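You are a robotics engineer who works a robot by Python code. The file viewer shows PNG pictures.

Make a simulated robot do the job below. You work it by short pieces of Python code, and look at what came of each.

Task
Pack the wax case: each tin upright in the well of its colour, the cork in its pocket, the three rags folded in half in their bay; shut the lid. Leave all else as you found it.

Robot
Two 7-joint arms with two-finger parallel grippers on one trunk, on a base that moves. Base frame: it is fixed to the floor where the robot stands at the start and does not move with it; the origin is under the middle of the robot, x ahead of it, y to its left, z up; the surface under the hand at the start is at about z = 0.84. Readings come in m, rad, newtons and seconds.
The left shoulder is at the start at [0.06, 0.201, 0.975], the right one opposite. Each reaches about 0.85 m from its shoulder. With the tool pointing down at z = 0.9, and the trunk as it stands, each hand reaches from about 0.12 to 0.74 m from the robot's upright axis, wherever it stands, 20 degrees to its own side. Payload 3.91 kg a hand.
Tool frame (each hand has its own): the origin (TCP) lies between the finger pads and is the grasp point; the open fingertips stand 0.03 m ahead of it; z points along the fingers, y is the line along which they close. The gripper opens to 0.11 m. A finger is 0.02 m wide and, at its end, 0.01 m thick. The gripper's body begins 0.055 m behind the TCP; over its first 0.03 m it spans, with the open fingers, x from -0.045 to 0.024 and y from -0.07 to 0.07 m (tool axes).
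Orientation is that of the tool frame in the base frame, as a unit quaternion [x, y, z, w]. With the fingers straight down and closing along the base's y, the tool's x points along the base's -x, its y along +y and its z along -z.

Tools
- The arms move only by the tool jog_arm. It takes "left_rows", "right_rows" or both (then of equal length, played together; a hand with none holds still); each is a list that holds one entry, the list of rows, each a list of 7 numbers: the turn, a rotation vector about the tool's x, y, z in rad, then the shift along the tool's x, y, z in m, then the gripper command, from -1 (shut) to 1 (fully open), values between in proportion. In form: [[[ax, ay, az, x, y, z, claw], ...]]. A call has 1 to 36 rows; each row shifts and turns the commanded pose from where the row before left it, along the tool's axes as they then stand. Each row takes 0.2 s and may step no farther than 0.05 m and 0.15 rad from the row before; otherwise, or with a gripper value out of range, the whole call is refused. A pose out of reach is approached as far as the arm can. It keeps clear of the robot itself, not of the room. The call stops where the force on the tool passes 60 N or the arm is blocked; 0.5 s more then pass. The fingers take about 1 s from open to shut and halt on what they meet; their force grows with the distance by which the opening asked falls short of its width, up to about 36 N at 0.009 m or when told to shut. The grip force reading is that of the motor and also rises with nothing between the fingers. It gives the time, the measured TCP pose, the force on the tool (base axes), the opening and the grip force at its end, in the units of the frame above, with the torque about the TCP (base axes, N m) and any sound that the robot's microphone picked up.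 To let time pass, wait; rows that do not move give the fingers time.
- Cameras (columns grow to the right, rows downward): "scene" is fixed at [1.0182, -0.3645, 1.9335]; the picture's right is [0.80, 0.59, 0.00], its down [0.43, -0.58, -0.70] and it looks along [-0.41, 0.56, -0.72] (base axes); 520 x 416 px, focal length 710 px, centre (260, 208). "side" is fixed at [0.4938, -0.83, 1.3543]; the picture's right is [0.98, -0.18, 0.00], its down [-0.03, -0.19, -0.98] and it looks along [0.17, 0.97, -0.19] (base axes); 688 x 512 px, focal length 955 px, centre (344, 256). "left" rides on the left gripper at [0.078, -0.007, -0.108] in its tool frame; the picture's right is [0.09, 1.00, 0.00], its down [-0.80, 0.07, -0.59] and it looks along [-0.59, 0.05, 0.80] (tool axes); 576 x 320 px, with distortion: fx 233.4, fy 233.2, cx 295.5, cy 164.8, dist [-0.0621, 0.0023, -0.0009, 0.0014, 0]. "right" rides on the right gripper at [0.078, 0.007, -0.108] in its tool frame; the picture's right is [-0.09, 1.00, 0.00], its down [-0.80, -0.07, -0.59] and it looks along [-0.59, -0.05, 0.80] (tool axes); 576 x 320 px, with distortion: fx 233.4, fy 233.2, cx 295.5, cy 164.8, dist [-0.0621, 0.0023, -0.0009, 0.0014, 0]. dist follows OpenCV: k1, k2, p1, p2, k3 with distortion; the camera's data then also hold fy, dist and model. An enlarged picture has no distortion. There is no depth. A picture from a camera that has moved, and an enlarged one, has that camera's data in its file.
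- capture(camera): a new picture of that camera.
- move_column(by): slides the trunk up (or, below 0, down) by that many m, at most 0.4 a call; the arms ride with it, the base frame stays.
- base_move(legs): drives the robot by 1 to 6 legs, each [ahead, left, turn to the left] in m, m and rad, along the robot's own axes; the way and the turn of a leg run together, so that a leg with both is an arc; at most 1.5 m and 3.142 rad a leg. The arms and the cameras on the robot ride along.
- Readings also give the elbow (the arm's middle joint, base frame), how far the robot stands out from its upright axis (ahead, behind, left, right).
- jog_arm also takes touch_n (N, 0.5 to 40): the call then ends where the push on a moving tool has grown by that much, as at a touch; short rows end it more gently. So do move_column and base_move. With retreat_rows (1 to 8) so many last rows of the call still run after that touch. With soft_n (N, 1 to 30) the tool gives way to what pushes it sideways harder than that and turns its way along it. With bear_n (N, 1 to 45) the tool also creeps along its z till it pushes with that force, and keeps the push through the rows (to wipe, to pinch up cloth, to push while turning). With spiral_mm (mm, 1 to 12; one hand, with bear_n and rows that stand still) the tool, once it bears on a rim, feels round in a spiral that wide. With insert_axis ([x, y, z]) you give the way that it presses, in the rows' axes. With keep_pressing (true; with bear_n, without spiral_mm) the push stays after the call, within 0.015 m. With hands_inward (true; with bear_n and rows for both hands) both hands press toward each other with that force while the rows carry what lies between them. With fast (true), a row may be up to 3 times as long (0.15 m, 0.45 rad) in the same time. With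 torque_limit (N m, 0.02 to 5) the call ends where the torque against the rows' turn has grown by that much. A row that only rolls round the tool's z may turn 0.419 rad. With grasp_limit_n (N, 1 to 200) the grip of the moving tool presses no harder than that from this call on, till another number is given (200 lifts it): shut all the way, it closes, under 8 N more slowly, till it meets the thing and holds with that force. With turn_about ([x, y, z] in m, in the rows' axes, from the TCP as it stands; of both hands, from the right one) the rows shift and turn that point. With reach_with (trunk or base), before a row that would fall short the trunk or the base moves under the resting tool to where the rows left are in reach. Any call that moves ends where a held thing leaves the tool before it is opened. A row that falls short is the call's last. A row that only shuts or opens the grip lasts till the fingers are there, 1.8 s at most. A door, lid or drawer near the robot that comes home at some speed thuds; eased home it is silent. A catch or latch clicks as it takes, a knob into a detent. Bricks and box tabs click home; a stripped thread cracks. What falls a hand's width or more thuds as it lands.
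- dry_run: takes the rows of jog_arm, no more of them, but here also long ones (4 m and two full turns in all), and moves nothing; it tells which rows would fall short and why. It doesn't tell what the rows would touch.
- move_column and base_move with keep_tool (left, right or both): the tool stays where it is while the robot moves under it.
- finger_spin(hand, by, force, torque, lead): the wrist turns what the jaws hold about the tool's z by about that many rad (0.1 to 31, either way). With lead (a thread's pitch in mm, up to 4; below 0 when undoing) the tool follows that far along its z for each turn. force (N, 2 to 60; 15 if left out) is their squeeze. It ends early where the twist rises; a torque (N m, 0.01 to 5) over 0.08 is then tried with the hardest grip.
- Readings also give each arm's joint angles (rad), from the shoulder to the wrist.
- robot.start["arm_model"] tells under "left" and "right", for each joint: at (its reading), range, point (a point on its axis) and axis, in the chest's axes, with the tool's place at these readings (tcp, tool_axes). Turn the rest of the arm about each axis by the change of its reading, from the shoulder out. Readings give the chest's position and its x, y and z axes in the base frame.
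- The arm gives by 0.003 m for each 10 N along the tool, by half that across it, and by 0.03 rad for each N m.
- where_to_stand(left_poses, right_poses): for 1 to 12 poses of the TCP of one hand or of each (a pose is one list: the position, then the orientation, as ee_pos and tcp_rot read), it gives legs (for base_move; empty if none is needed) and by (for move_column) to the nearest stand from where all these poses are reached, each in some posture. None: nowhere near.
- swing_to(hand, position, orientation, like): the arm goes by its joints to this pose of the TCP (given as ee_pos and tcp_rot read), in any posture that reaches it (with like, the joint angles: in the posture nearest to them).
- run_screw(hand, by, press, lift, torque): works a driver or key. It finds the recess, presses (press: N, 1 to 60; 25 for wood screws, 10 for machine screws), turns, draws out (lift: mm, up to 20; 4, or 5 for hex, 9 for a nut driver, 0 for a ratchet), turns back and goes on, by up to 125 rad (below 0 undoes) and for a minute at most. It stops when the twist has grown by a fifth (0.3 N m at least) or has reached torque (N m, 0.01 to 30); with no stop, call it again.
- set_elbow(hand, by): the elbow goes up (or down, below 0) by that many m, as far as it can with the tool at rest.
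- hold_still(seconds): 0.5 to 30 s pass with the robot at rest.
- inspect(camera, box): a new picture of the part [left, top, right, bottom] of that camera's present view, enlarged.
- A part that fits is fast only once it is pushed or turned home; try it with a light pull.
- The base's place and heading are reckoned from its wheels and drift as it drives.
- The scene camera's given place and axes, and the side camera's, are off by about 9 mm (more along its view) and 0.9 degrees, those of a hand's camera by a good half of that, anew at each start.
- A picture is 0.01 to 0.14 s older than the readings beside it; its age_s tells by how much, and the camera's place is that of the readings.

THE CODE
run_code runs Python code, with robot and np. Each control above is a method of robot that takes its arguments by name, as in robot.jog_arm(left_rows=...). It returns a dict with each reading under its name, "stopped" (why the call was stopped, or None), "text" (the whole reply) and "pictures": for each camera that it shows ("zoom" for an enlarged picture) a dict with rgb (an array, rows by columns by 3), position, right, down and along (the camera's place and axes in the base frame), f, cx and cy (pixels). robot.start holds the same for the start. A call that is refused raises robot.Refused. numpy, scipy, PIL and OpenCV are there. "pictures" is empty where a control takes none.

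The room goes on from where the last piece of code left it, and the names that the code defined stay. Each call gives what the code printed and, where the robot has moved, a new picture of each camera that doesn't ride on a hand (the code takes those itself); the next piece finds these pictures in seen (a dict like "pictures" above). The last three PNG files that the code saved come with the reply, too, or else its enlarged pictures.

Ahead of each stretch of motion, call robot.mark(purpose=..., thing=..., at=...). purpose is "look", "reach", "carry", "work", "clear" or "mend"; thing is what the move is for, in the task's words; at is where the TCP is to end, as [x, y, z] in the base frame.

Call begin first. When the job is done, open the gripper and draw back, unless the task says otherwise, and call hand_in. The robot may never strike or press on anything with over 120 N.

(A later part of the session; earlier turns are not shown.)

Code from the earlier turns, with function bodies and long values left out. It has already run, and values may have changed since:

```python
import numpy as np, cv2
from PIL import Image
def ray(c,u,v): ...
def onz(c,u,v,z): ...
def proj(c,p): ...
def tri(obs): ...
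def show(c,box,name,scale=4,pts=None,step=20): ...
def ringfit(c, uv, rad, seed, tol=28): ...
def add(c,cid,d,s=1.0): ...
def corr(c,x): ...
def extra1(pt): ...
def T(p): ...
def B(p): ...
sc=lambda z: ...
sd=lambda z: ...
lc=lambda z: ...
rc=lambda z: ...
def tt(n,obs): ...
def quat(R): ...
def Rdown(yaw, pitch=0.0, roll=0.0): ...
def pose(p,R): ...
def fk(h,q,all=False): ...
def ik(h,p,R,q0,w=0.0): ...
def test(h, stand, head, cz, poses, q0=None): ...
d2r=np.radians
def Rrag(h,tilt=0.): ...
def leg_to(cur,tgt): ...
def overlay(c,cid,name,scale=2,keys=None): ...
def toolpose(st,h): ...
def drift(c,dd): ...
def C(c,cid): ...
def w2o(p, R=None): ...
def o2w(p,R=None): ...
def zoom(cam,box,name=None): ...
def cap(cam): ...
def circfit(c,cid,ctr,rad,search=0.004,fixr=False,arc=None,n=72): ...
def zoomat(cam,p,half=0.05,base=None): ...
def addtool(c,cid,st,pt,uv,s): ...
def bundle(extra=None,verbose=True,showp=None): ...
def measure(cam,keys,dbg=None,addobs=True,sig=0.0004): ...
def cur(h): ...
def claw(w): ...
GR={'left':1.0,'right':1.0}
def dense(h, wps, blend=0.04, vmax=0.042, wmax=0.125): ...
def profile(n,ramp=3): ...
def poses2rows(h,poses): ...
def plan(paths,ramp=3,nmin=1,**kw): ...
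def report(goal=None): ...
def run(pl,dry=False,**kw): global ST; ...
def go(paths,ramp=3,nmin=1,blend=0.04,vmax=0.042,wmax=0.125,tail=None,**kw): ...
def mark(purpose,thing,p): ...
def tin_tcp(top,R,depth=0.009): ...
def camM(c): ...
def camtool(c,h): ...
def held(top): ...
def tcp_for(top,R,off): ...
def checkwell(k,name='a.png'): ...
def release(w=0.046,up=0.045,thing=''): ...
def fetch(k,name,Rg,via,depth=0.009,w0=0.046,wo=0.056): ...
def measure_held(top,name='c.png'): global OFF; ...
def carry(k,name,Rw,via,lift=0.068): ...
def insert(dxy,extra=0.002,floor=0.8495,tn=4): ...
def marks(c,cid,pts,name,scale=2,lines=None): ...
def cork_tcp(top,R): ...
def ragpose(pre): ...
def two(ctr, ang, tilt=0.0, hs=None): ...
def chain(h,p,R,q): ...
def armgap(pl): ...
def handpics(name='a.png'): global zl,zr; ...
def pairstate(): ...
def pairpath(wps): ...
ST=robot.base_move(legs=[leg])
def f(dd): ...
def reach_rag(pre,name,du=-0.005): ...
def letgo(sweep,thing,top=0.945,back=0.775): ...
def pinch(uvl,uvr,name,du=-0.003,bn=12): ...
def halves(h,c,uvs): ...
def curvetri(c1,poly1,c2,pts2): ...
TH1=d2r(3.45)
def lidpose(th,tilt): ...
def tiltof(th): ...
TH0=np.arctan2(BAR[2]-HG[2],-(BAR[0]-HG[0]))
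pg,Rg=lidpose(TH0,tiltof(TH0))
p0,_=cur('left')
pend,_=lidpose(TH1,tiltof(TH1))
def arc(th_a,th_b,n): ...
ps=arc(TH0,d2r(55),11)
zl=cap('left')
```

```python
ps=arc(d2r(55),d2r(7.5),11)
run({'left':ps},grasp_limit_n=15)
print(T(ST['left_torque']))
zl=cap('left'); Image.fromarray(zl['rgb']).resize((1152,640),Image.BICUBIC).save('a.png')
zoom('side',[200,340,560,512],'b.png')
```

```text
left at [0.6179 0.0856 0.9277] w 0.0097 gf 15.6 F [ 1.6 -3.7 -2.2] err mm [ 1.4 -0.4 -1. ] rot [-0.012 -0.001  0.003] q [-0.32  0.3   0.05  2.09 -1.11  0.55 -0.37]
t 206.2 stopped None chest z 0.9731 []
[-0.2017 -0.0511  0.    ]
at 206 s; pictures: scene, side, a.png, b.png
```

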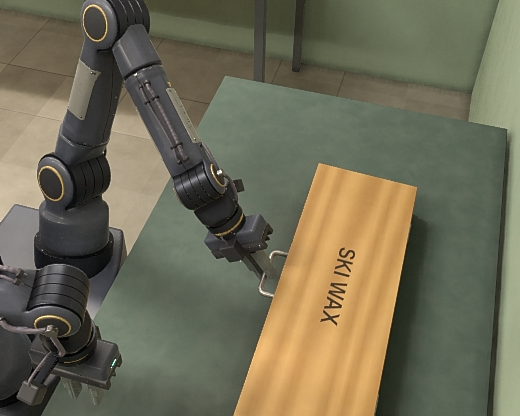

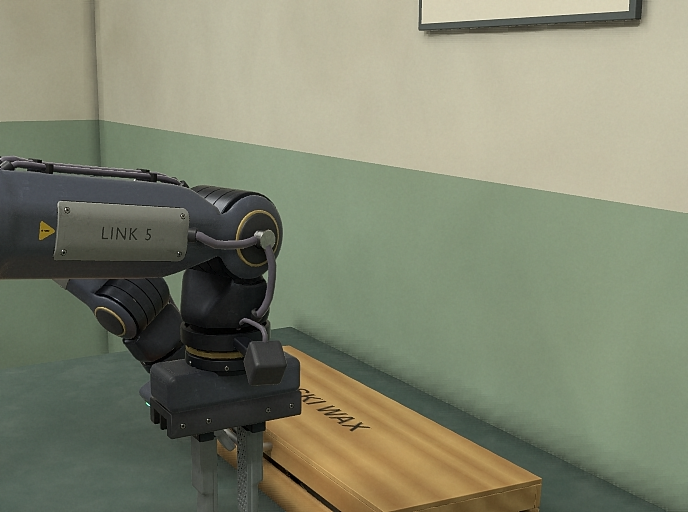

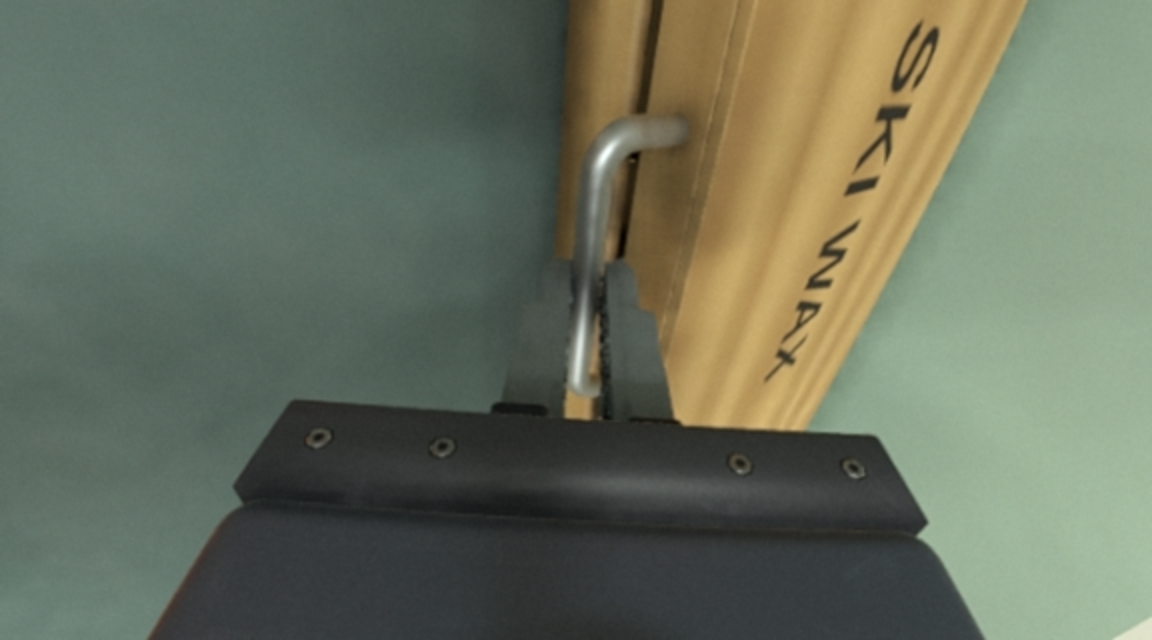

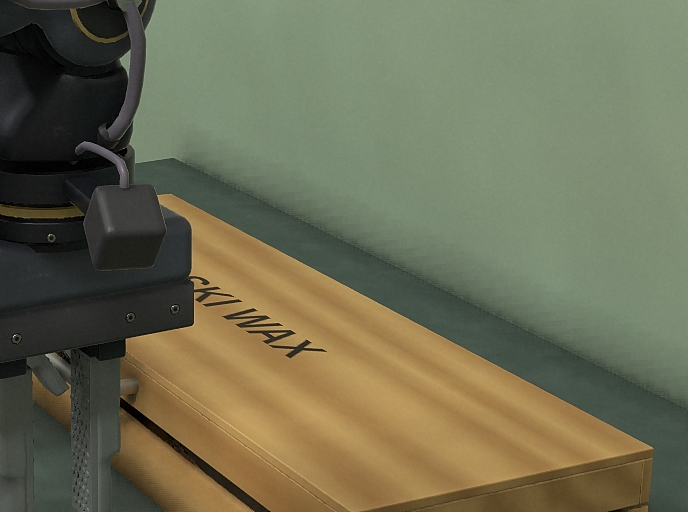

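```python
ps=[]
for th in np.linspace(d2r(7.5),d2r(2.5),7)[1:]:
    p,R=lidpose(th,tiltof(th)); ps.append((p+np.array([0.001,0,0]),R,-1))
run({'left':ps},grasp_limit_n=15,touch_n=9)
print(T(ST['left_torque'])); print(ST['text'][:400])
zl=cap('left'); Image.fromarray(zl['rgb']).resize((1152,640),Image.BICUBIC).save('a.png')
zoom('side',[200,340,560,512],'b.png')
```

```text
left at [0.6168 0.0855 0.9158] w 0.0099 gf 15.1 F [ 0.8 -3.2 -0.2] err mm [ 0.9 -0.5  8. ] rot [-0.003 -0.006  0.002] q [-0.33  0.33  0.04  2.1  -1.15  0.54 -0.34]
t 208.0 stopped stopped in row 6 (left hand): the force on the tool changed by as much as was asked; the commanded pose now lies on the row's line, as far along as the tool got chest z 0.973 []
[-0.2756 -0.0763  0.12  ]
t: 208.0
left_ee_pos: [0.5476, 0.2948, 0.9158]
left_tcp_rot: [0.547, 0.789, 0.228, 0.16]
left_force: [1.9, -2.7, -0.2]
left_torque: [-0.23, -0.17, 0.12]
left_width: 0.0099
left_gripper_force: 15.1
left_joint angles: [-0.328, 0.326, 0.035, 2.103, -1.147, 0.541, -0.339]
left_elbow: [0.213, 0.334, 1.286]
right_ee_pos: [0.5287, -0.1025, 1.031]
right_tcp_rot: [0.82, -0.572, -0.002, 0.002]
right_force:
at 208 s; pictures: scene, side, a.png, b.png
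```

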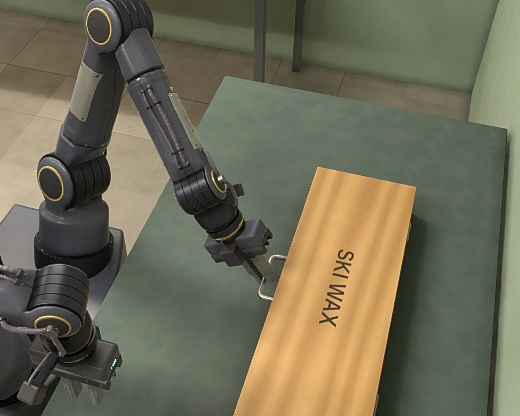

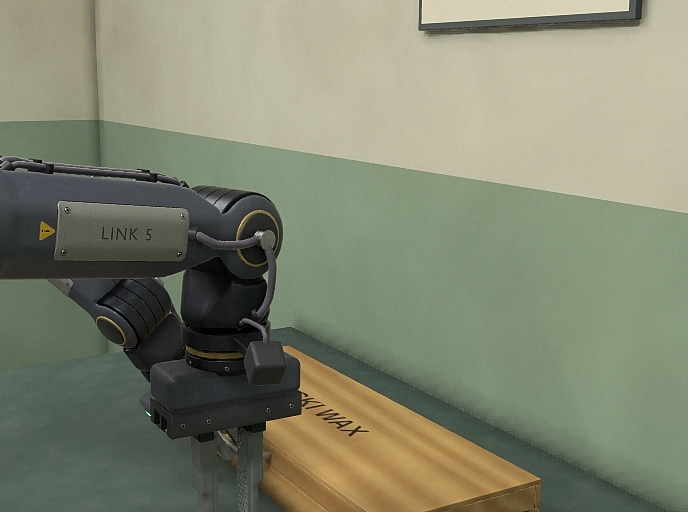

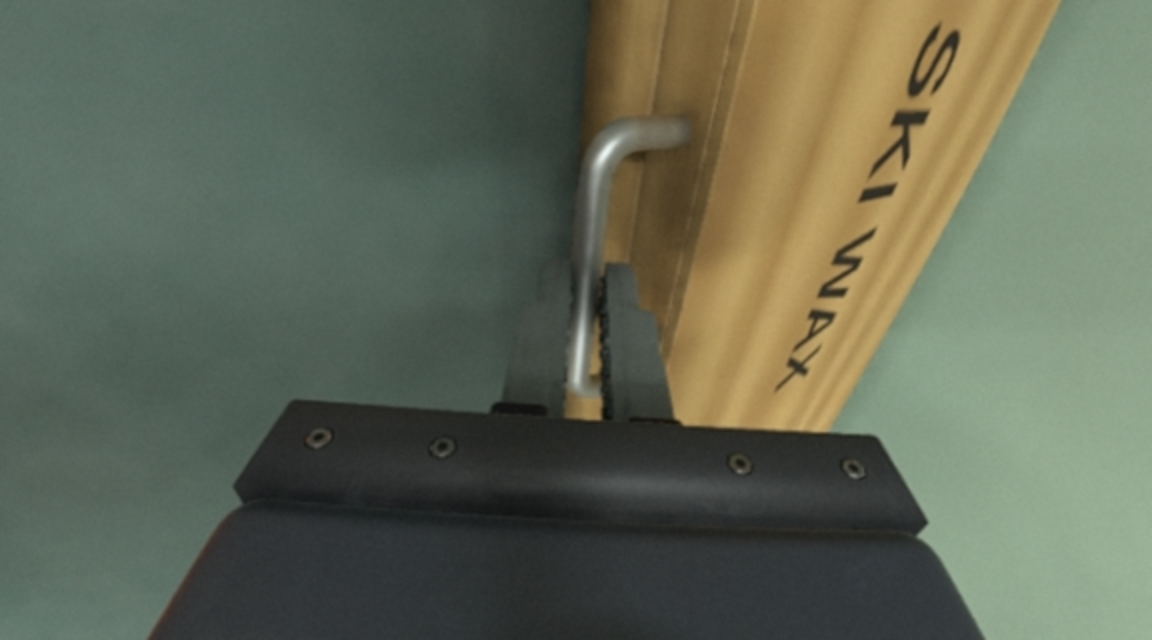

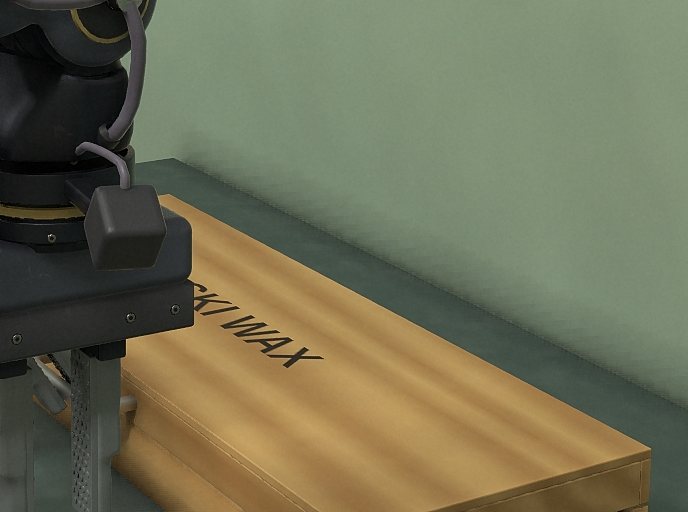

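```python
zoom('side',[255,427,369,512],'a.png')
zoom('left',[270,0,430,140],'b.png')
zoom('right',[0,130,300,320],'c.png')
```

```text
at 208 s; pictures: a.png, b.png, c.png
```

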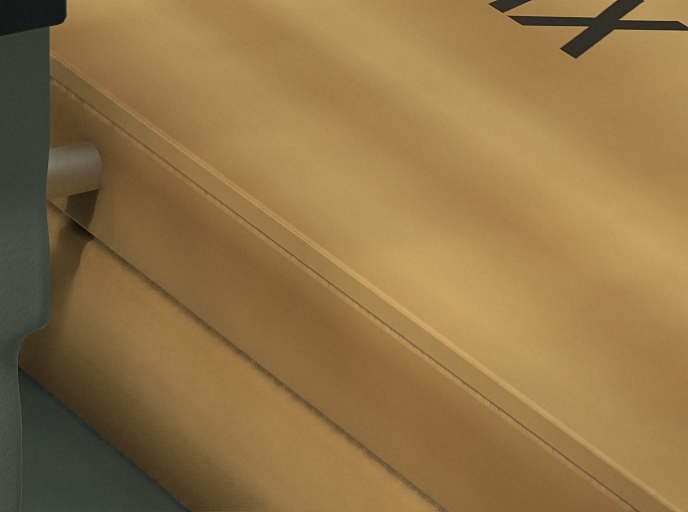

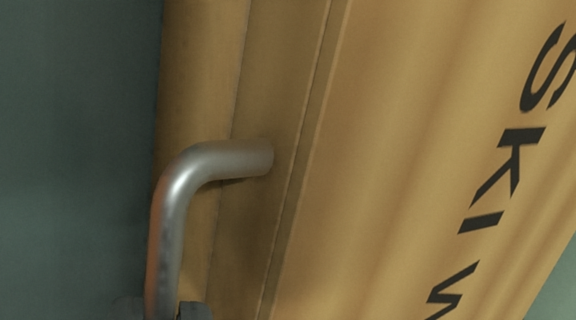

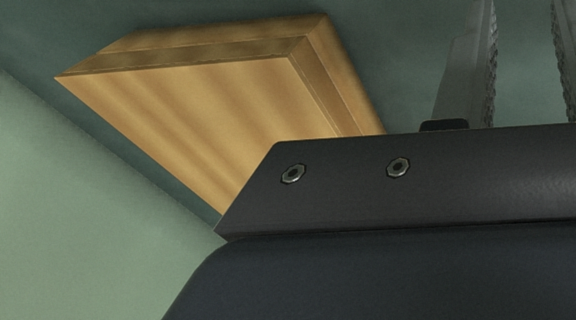

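```python
p0,R0=cur('left'); pr,Rr=cur('right')
z=R0[:,2]
pe=p0-0.05*z+np.array([-0.055,0,0.075])
mark('clear','lid',pe)
run({'left':[(p0,R0,claw(0.022))]},grasp_limit_n=200)
L=[(p0-0.007*z,R0,claw(0.022)),(p0-0.022*z,R0,claw(0.022)),(p0-0.048*z,R0,claw(0.03)),
   (p0-0.05*z+0.33*(pe-(p0-0.05*z)),R0,0.0),(p0-0.05*z+0.66*(pe-(p0-0.05*z)),R0,0.6),(p0-0.05*z+0.9*(pe-(p0-0.05*z)),R0,1.0),(pe,R0,1.0)]
Rt=[(pr,Rr,g) for g in (GR['right'],GR['right'],claw(0.03),0.0,0.6,1.0,1.0)]
run({'left':L,'right':Rt})
handpics()
```

```text
left at [0.616  0.0879 0.9158] w 0.0217 gf 0.1 F [-0.   0.4 -0.1] err mm [-0.8  2.3  0. ] rot [ 0.016  0.005 -0.005] q [-0.33  0.33  0.04  2.1  -1.14  0.56 -0.36]
t 208.8 stopped None chest z 0.9731 []
left at [0.5357 0.0854 1.0333] w 0.1098 gf 0.0 F [ 0.   0.3 -0.3] err mm [ 0.6 -0.3  0.3] rot [-0.006  0.006 -0.001] q [-0.41 -0.05  0.2   2.1  -0.73  0.92 -0.65]
right at [ 0.4604 -0.2805  1.031 ] w 0.1093 gf 0.2 F [-0.2  0.5  0.3] err mm [-0.4 -0.2  0. ] rot [0.001 0.003 0.   ] q [-0.29 -0.14 -0.06  1.95 -0.35  1.43 -1.28]
t 210.9 stopped None chest z 0.9731 []
at 211 s; pictures: scene, side, a.png
```

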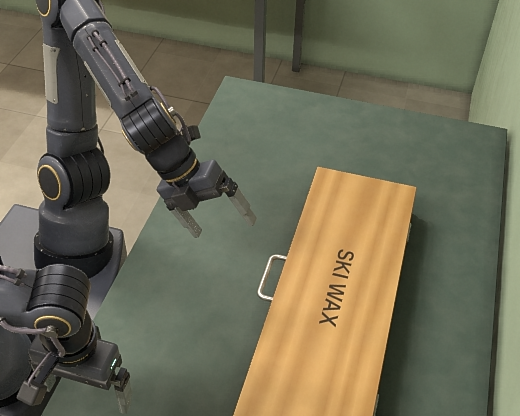

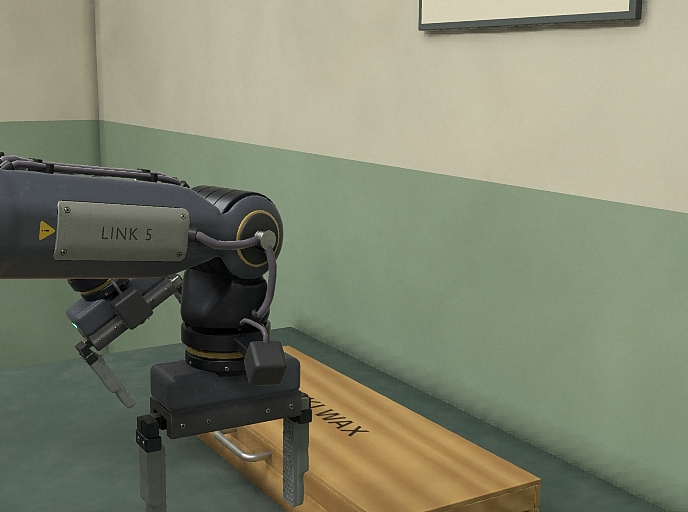

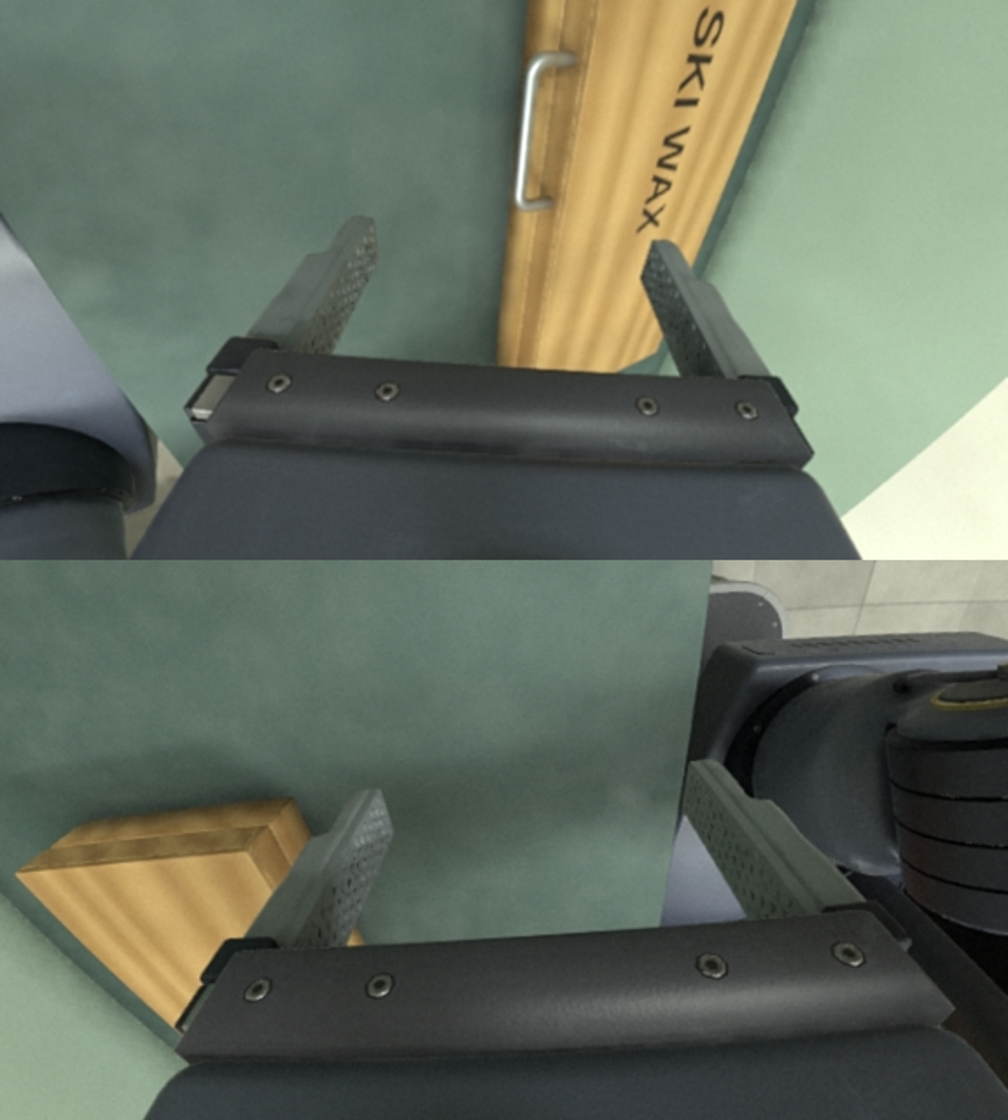

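```python
zoom('side',[190,400,350,512],'a.png')
zoom('left',[250,0,430,215],'b.png')
zoom('right',[0,115,200,240],'c.png')
```

```text
at 211 s; pictures: a.png, b.png, c.png
```

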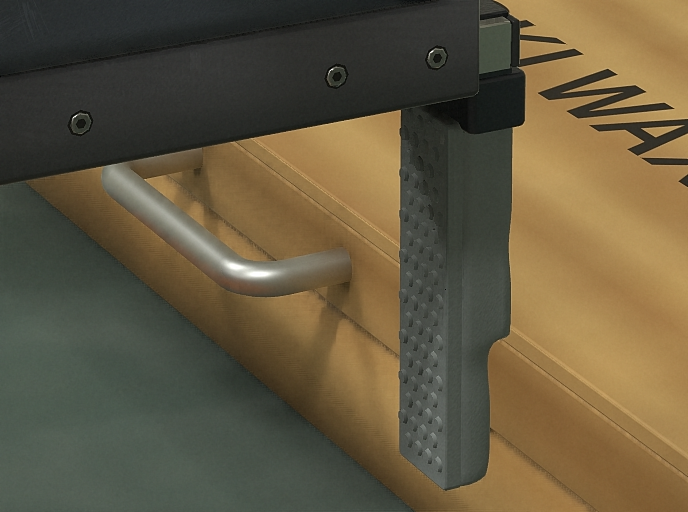

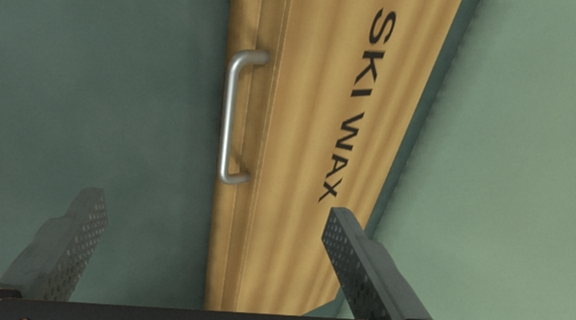

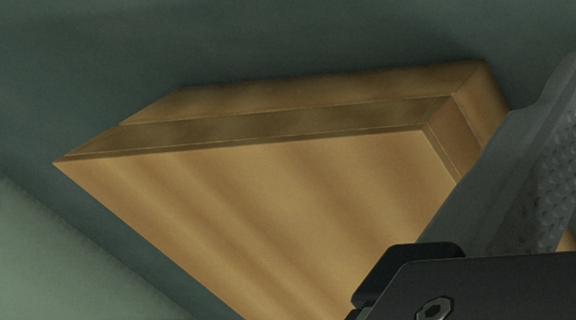

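Request:
hand_in()

```text
Handed in.
```

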